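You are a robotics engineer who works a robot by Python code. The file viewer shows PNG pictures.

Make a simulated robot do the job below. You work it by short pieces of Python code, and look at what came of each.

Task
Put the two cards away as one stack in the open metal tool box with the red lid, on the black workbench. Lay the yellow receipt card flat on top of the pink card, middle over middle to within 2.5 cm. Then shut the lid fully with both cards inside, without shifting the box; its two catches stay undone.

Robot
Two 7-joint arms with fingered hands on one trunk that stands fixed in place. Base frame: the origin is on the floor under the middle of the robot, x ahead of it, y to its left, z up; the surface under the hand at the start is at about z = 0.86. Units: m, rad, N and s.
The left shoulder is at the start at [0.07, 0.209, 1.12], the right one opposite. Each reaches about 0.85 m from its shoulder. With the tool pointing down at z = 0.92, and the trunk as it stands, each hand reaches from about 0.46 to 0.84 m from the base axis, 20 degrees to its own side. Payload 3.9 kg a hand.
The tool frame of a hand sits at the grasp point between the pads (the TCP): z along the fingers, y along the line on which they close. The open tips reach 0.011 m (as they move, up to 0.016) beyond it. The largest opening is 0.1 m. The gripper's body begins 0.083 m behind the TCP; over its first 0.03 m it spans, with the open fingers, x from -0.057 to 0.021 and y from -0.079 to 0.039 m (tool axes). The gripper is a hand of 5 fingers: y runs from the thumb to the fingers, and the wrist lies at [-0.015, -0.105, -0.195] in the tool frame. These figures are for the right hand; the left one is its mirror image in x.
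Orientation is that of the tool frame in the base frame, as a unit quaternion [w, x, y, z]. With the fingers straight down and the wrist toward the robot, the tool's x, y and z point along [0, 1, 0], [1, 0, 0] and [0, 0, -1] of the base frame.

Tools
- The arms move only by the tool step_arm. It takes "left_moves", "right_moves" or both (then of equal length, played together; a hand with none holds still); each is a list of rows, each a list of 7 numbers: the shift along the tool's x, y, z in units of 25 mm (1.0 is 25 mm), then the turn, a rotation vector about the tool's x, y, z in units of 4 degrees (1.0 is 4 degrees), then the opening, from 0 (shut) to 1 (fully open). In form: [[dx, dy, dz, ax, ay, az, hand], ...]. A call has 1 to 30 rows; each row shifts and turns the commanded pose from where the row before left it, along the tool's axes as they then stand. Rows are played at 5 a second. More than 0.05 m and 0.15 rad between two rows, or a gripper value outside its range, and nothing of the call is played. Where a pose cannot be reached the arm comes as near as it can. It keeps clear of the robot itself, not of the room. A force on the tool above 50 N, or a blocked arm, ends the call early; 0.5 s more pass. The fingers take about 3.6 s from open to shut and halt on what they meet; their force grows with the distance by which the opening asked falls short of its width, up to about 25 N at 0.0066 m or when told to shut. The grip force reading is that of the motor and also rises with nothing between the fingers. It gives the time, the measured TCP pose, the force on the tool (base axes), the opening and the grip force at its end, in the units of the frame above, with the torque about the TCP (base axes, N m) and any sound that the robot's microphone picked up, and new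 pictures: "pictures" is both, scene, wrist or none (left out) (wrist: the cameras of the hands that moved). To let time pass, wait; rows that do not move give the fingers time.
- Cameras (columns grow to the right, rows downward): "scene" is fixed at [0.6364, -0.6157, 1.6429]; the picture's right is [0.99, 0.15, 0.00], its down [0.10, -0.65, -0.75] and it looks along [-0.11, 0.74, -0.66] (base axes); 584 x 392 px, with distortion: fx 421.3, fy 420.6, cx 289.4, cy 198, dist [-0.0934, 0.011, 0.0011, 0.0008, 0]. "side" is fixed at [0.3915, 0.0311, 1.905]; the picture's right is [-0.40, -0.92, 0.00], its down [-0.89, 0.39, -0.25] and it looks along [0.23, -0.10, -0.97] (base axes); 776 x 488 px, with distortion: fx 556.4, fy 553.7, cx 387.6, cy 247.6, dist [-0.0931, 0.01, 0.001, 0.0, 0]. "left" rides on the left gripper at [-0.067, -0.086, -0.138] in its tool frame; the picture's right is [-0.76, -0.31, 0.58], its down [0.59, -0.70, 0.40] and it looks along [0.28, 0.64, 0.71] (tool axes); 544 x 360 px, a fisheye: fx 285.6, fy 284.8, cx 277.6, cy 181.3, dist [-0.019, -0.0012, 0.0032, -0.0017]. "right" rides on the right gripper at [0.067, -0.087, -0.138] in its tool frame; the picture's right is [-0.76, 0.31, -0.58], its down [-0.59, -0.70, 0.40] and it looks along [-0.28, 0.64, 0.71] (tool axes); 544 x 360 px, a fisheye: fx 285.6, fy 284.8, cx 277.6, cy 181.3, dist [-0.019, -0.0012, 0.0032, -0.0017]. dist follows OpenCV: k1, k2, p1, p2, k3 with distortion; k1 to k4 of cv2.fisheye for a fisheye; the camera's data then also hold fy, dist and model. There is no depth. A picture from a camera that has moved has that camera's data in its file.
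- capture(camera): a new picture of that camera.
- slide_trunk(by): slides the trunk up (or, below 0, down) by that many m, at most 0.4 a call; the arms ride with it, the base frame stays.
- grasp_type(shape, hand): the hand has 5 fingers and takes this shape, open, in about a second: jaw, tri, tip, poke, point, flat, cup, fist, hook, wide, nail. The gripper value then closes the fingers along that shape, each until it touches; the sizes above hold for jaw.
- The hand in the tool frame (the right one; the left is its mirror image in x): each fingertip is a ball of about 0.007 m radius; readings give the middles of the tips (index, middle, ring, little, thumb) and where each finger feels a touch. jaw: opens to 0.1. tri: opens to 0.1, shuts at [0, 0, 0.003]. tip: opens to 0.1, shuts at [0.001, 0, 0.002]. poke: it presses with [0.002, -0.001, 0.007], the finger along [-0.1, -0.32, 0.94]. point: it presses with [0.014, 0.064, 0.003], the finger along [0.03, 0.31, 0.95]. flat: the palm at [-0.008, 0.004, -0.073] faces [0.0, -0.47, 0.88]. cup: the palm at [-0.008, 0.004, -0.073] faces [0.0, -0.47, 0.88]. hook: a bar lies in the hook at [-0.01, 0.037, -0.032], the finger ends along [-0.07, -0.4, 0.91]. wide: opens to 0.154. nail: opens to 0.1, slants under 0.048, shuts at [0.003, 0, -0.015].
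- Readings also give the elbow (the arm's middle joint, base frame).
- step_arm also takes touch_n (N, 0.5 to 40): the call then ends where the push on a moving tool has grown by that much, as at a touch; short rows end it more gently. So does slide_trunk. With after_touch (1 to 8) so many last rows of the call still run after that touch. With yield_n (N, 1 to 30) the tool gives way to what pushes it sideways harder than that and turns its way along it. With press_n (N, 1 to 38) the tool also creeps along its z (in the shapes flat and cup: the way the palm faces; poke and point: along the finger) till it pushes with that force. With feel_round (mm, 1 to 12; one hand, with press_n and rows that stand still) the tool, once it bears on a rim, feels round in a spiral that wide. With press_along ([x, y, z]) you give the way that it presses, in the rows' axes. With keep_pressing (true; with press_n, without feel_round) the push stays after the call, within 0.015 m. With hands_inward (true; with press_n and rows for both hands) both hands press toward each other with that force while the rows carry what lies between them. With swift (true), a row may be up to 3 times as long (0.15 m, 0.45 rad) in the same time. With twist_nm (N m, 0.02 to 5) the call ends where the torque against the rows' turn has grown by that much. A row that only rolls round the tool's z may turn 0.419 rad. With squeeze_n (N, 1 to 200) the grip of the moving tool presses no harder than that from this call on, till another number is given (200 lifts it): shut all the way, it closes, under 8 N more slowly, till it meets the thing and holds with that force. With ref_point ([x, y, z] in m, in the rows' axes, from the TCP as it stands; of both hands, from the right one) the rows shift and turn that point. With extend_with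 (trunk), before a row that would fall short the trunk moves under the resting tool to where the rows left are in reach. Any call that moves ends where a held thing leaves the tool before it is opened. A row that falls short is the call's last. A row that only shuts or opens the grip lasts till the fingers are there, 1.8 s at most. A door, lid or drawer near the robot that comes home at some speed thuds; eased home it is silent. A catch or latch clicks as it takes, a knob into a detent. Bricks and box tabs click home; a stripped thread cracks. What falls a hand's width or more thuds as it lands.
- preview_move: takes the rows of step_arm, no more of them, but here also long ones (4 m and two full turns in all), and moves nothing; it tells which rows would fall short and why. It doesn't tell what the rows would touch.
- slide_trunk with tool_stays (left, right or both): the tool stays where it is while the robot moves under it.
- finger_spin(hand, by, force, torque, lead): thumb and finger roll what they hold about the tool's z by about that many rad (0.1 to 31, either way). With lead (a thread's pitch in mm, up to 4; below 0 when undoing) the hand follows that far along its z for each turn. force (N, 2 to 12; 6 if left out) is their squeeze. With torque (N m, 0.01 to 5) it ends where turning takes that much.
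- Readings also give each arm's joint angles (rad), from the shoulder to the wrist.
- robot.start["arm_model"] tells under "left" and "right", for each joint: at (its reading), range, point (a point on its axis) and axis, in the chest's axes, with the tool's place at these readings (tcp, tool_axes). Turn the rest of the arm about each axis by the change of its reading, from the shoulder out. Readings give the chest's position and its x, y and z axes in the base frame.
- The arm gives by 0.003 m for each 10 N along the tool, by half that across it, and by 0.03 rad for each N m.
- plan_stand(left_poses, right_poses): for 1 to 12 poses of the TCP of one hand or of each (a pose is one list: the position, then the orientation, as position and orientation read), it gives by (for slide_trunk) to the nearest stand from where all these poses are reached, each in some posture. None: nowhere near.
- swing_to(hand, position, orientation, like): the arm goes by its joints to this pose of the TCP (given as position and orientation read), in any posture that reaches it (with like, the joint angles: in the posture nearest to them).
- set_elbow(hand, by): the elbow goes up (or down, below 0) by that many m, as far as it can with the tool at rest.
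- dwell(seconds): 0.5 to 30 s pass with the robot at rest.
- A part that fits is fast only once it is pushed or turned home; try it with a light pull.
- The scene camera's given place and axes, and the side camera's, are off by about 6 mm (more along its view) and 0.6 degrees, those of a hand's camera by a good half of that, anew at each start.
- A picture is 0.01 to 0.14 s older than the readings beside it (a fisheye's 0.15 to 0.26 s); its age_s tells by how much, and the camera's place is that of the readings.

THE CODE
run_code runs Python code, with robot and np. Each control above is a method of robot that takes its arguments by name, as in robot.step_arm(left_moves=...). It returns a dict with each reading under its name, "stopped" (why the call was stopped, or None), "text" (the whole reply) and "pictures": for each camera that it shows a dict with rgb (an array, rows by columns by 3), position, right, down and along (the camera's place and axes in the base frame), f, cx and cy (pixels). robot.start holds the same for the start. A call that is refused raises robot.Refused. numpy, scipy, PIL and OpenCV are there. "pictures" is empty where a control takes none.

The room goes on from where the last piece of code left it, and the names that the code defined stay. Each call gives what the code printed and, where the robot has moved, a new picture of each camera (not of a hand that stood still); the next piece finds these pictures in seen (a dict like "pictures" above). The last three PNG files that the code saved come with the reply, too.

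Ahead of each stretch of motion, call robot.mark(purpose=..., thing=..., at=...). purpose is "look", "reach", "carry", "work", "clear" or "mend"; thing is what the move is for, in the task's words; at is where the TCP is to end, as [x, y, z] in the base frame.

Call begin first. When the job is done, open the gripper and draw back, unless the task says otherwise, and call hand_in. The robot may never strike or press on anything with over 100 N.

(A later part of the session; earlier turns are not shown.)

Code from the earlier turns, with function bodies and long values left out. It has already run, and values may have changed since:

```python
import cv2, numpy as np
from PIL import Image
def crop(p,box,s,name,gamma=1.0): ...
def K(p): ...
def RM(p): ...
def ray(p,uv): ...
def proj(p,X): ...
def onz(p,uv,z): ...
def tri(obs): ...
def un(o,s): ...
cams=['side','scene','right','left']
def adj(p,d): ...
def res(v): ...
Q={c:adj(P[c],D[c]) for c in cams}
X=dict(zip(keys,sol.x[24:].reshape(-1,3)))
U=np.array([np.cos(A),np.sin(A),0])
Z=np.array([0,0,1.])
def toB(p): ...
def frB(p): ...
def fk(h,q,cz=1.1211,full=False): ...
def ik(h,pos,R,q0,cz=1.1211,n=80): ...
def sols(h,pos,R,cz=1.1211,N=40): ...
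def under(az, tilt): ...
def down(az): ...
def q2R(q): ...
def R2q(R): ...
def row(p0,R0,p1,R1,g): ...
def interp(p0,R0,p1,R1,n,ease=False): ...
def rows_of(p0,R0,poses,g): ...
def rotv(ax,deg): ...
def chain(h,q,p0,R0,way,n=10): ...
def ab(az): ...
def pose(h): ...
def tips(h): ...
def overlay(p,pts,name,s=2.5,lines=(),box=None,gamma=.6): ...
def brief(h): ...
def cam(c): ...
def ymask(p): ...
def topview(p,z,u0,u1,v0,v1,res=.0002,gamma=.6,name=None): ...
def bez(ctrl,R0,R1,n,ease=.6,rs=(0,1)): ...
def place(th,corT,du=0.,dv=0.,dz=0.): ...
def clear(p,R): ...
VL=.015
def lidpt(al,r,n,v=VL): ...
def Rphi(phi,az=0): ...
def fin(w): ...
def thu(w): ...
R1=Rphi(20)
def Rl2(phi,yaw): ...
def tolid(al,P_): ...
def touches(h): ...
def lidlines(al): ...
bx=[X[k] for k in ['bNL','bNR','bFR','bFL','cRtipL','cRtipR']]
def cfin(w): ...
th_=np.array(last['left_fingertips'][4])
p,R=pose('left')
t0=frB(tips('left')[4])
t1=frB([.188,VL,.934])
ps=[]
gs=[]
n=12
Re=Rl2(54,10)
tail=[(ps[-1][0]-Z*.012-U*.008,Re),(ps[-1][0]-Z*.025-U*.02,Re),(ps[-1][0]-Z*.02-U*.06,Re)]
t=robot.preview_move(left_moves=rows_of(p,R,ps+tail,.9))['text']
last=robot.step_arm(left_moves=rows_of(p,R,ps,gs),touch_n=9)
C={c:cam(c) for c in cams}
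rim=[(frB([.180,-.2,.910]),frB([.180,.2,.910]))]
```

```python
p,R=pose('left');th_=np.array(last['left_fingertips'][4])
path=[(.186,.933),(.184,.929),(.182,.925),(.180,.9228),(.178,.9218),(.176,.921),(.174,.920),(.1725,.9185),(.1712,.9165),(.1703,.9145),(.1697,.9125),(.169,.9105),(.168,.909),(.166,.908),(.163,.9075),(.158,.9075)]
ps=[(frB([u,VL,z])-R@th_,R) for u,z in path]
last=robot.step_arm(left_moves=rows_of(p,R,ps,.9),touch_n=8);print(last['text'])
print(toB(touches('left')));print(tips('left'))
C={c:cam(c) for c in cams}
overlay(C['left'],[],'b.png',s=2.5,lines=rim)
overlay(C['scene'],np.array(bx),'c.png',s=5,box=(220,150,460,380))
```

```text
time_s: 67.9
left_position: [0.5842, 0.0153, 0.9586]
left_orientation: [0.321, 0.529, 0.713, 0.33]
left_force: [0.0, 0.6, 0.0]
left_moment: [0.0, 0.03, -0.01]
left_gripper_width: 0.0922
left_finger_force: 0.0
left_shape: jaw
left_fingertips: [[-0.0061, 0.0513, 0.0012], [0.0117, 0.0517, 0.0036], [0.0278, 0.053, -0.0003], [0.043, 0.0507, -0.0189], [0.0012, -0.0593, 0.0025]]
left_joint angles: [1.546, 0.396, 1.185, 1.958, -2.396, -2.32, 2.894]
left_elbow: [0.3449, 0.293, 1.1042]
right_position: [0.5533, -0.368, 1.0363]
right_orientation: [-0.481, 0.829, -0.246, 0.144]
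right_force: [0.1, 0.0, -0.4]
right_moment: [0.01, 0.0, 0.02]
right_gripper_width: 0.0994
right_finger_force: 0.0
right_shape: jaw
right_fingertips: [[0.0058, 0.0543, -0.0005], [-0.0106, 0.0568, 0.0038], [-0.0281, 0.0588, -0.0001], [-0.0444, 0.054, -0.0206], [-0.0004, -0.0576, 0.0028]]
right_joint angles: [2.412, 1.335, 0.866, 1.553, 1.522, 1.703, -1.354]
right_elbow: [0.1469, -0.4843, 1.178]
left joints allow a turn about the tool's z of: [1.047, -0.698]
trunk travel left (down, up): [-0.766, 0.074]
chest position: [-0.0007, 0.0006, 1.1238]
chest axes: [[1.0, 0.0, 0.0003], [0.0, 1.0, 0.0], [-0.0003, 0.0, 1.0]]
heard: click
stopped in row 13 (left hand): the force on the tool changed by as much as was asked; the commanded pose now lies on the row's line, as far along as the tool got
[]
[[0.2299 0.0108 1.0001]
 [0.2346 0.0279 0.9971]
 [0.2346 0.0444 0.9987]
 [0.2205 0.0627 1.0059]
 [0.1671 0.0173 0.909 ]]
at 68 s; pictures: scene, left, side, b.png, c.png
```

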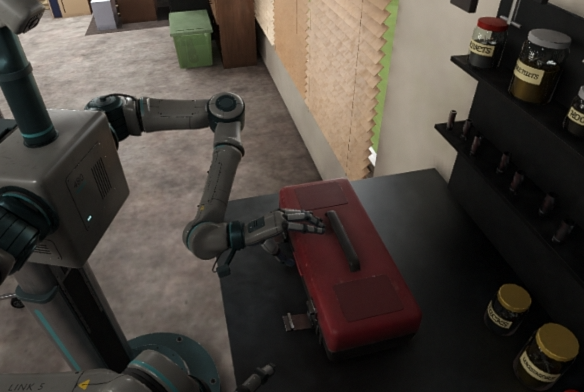

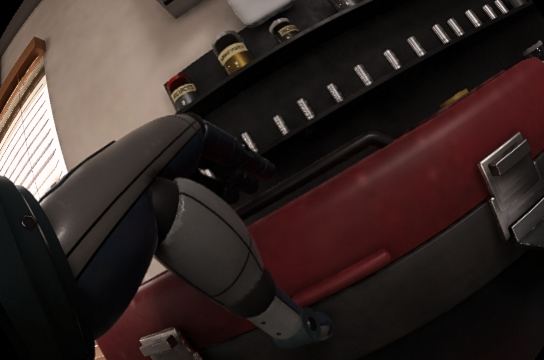

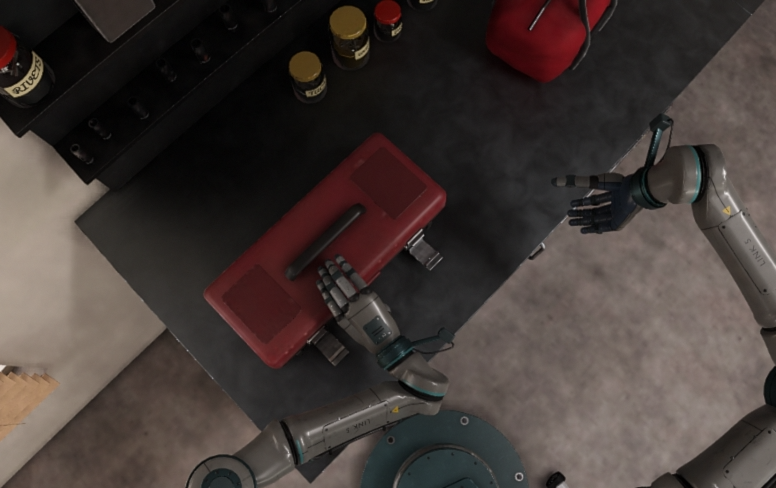

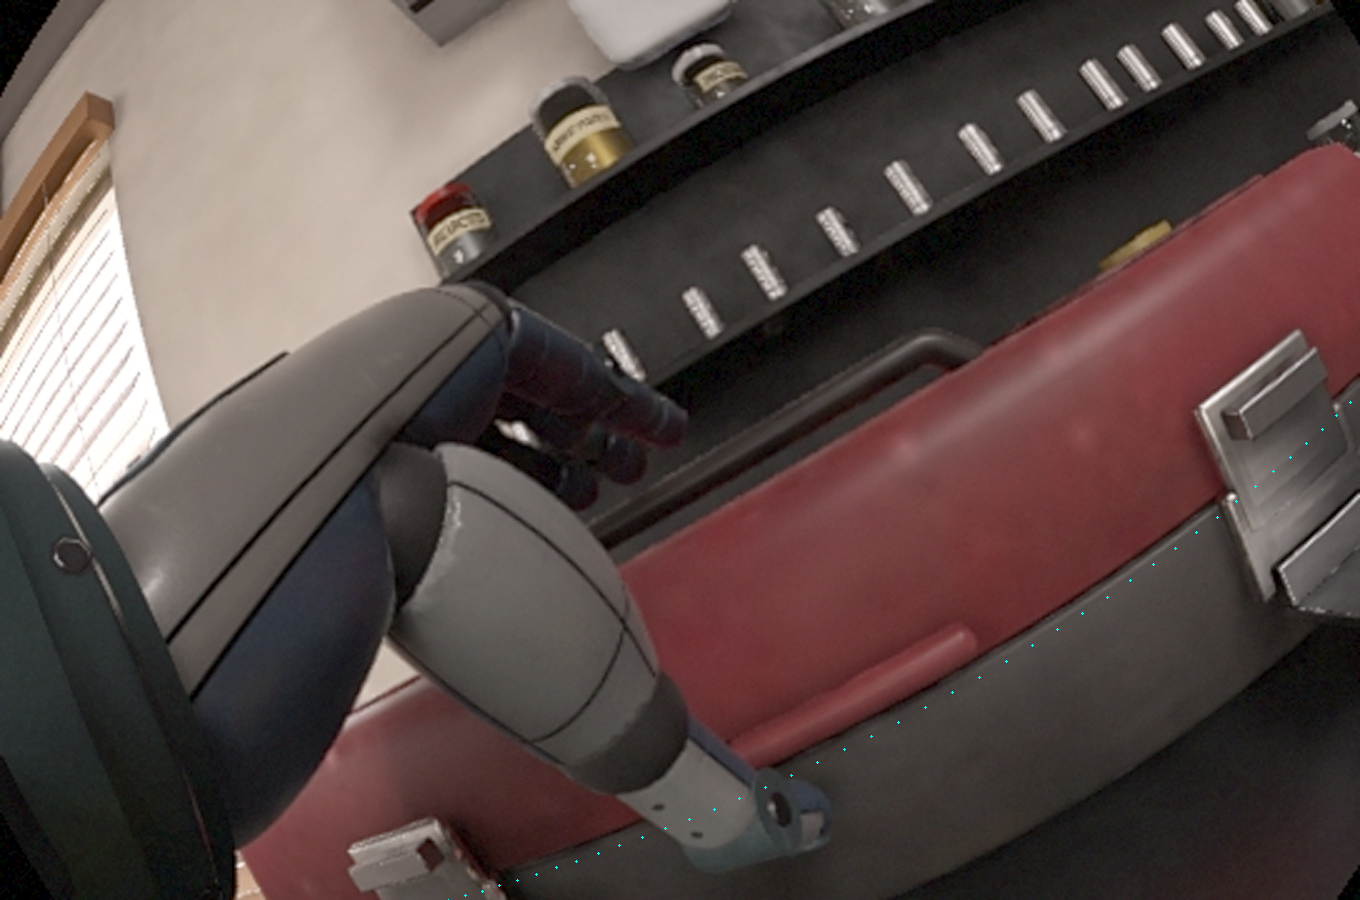

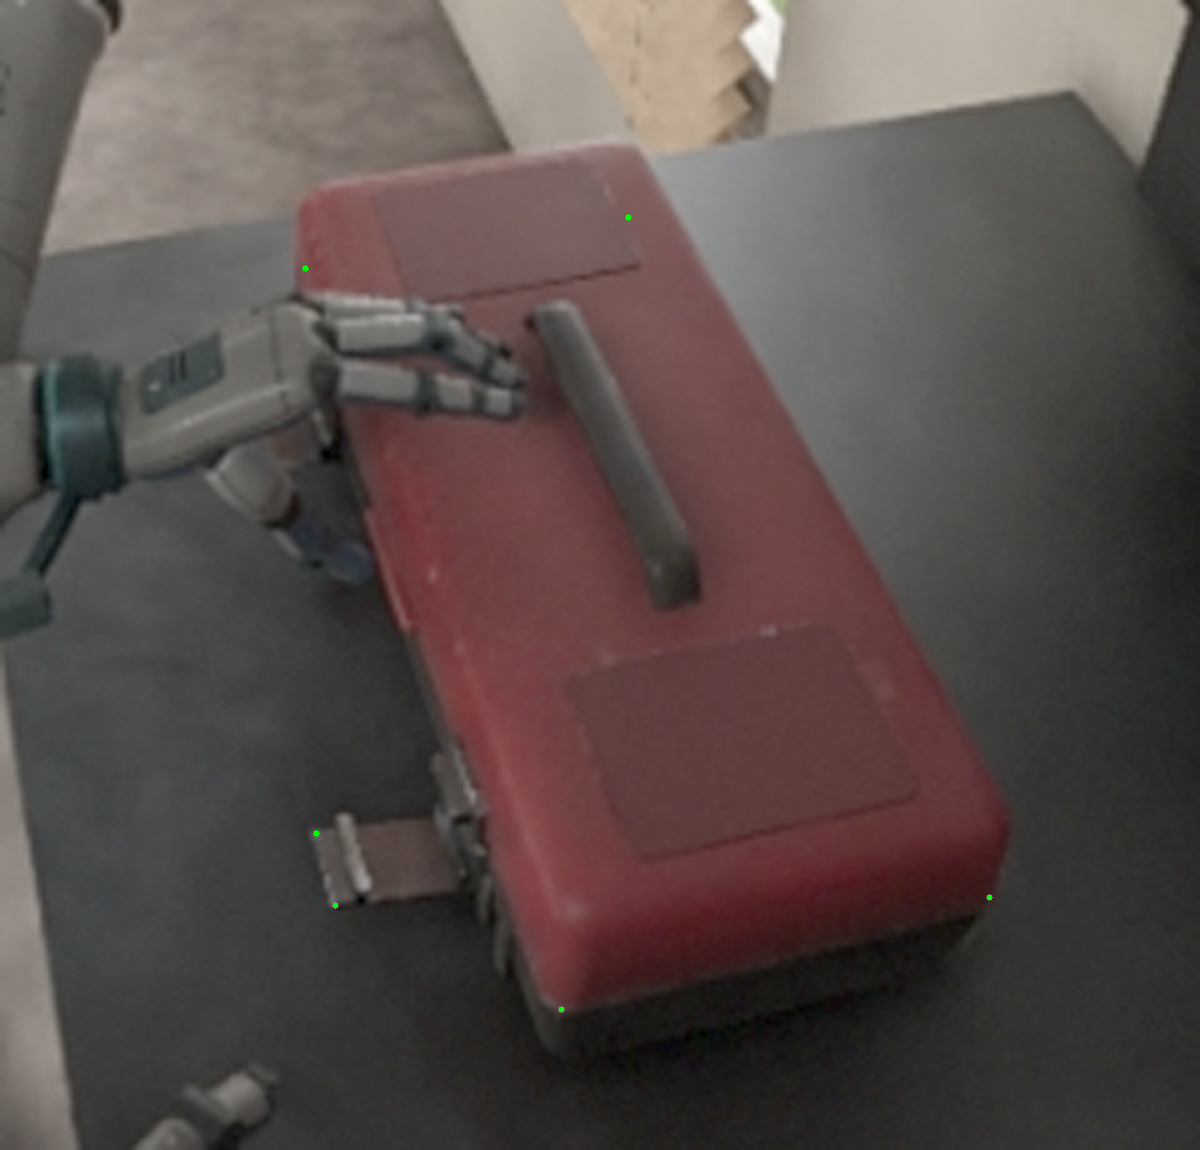

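```python
p,R=pose('left');pe=frB([.08,.14,1.10]);Re=Rl2(25,5)
ps=bez([p,p-U*.07+Z*.015,pe],R,Re,13,rs=(.2,1))
rows=rows_of(p,R,ps,1.)
t=robot.preview_move(left_moves=rows)['text'];print(t[:60]);assert t.startswith('every row')
print([toB(pp+RR@thu(.1)).round(3).tolist() for pp,RR in ps[:8]])
robot.mark(purpose='clear',thing='red lid',at=pe.tolist())
last=robot.step_arm(left_moves=rows);brief('left');print(last['text'][-150:])
C={c:cam(c) for c in cams}
def pair(c,box,s,name):
    ims=[(255*(cv2.resize(p['rgb'][box[1]:box[3],box[0]:box[2]],None,fx=s,fy=s,interpolation=cv2.INTER_CUBIC)/255.)**.55).astype(np.uint8) for p in (Q[c],C[c])]
    for im in ims:
        for uv in proj(Q[c],[X[k] for k in ['bNL','bNR','cRtipL','cRtipR','cLtipL','cLtipR']]): cv2.circle(im,tuple(int(x) for x in (uv-np.array(box[:2])+.5)*s),2,(0,255,0),-1)
    Image.fromarray(np.hstack(ims)).save(name)
pair('side',(250,170,470,385),3.5,'a.png');pair('scene',(250,170,440,375),4,'b.png')
```

```text
left hand would fall short: row 12, 13 (row 12: the arm woul
Traceback (most recent call last):
  File "code38", line 5, in <module>
    t=robot.preview_move(left_moves=rows)['text'];print(t[:60]);assert t.startswith('every row')
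                                                                       ~~~~~~~~~~~~^^^^^^^^^^^^^
AssertionError
at 68 s; pictures: scene, side
```

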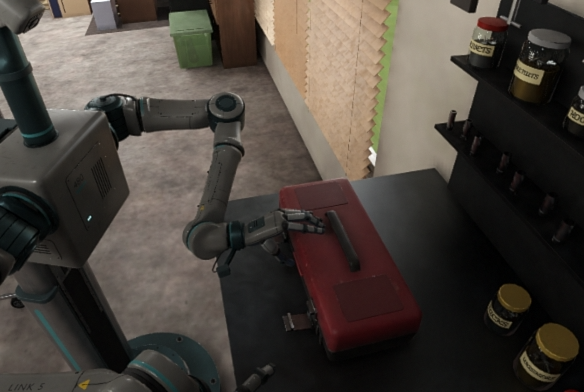

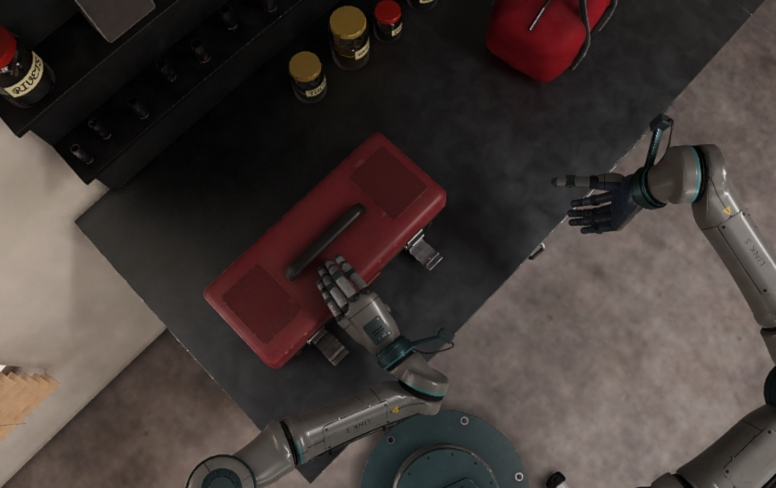

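```python
print(t[:250])
p,R=pose('left');pe=frB([.125,.04,1.13]);Re=Rl2(28,10)
ps=bez([p,p-U*.06+Z*.015,pe],R,Re,12,rs=(.15,1))
rows=rows_of(p,R,ps,1.)
t=robot.preview_move(left_moves=rows)['text'];print(t[:200]);assert t.startswith('every row')
print([toB(pp+RR@thu(.1)).round(3).tolist() for pp,RR in ps[:8]])
robot.mark(purpose='clear',thing='red lid',at=pe.tolist())
last=robot.step_arm(left_moves=rows);brief('left');print(last['text'][-150:])
C={c:cam(c) for c in cams}
def pair(c,box,s,name):
    ims=[(255*(cv2.resize(p['rgb'][box[1]:box[3],box[0]:box[2]],None,fx=s,fy=s,interpolation=cv2.INTER_CUBIC)/255.)**.55).astype(np.uint8) for p in (Q[c],C[c])]
    for im in ims:
        for uv in proj(Q[c],[X[k] for k in ['bNL','bNR','cRtipL','cRtipR','cLtipL','cLtipR']]): cv2.circle(im,tuple(int(x) for x in (uv-np.array(box[:2])+.5)*s),2,(0,255,0),-1)
    Image.fromarray(np.hstack(ims)).save(name)
pair('side',(250,170,470,385),3.5,'a.png');pair('scene',(250,170,440,375),4,'b.png')
```

```text
left hand would fall short: row 12, 13 (row 12: the arm would meet the robot's body; short by 0.005 m and 0.017 rad; another posture of the arm reaches the last pose; with extend_with the robot looks for a place from which the rows are in reach)
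left
every row is in reach
left fingertips at the last pose, as now bent (base frame): [[0.553, 0.018, 1.154], [0.55, 0.035, 1.149], [0.544, 0.051, 1.151], [0.528, 0.064, 1.164], [0.461, -0.011, 1.101]]
[[0.163, 0.016, 0.912], [0.155, 0.016, 0.915], [0.145, 0.017, 0.922], [0.134, 0.018, 0.933], [0.122, 0.02, 0.948], [0.111, 0.022, 0.967], [0.101, 0.025, 0.989], [0.093, 0.028, 1.014]]
left B [0.1278 0.0374 1.131 ] F [0.1, -0.4, 0.5] M [0.02, -0.01, 0.04] w 0.0999 ff 0.0 q [1.854, 0.496, 1.717, 2.121, -1.414, -2.452, 2.717] stopped None
ravel left (down, up): [-0.766, 0.074]
chest position: [0.0005, 0.0001, 1.1263]
chest axes: [[1.0, 0.0, 0.0001], [0.0, 1.0, 0.0], [-0.0001, 0.0, 1.0]]
at 71 s; pictures: scene, left, side, a.png, b.png
```

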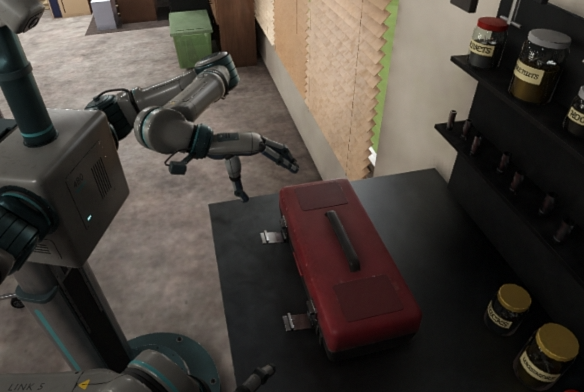

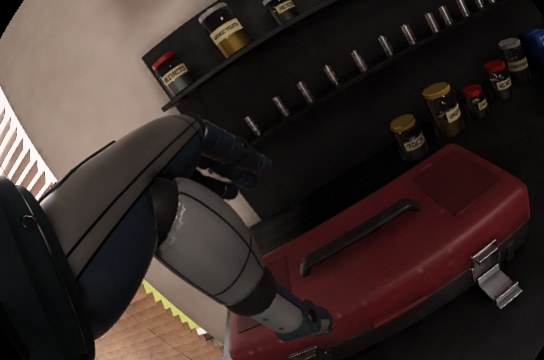

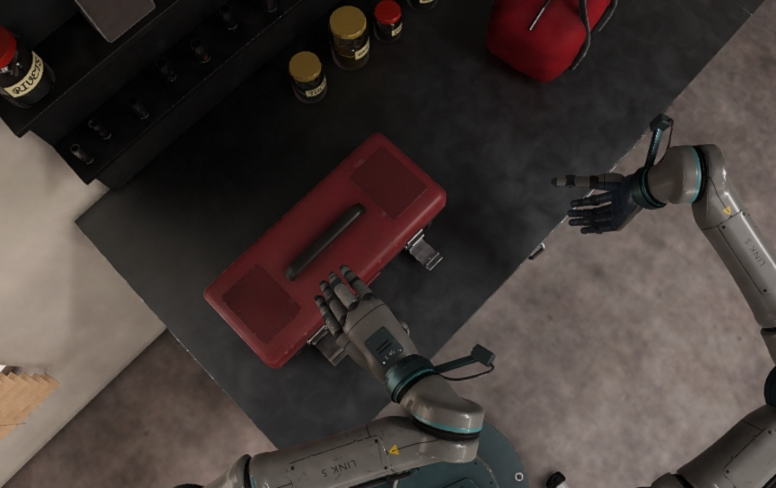

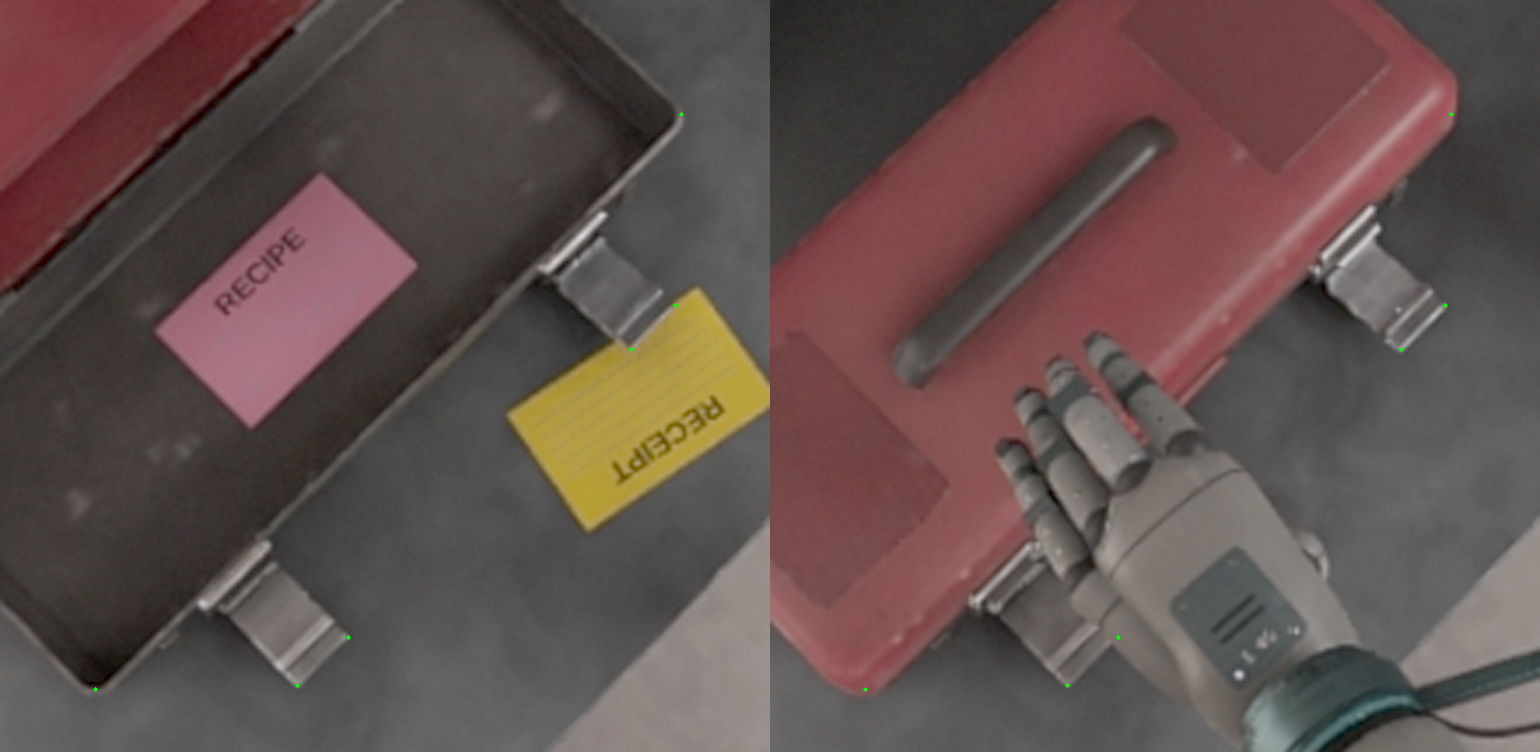

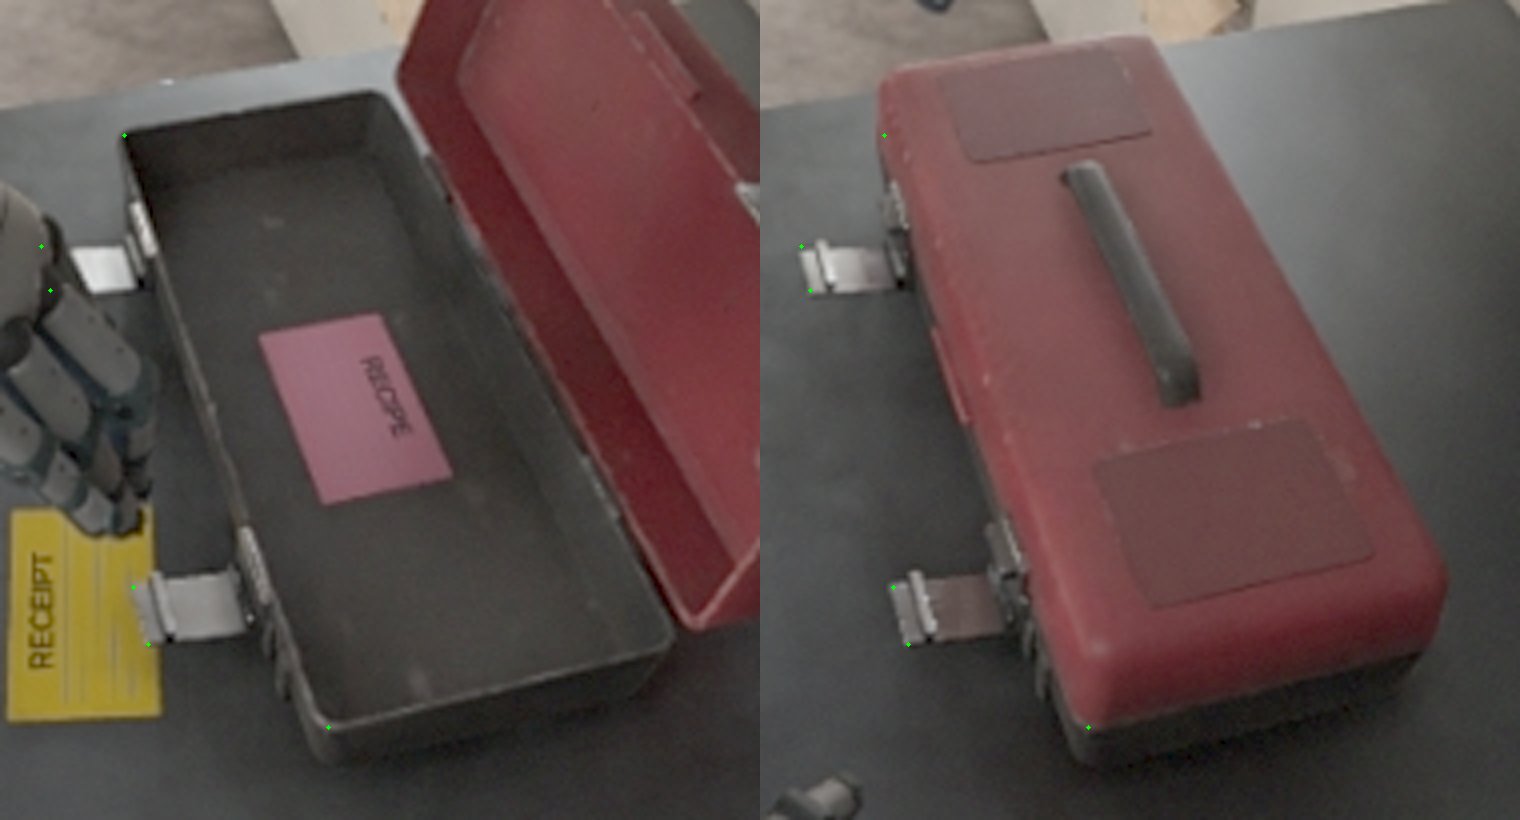

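Request:
hand_in()

```text
Handed in.
```

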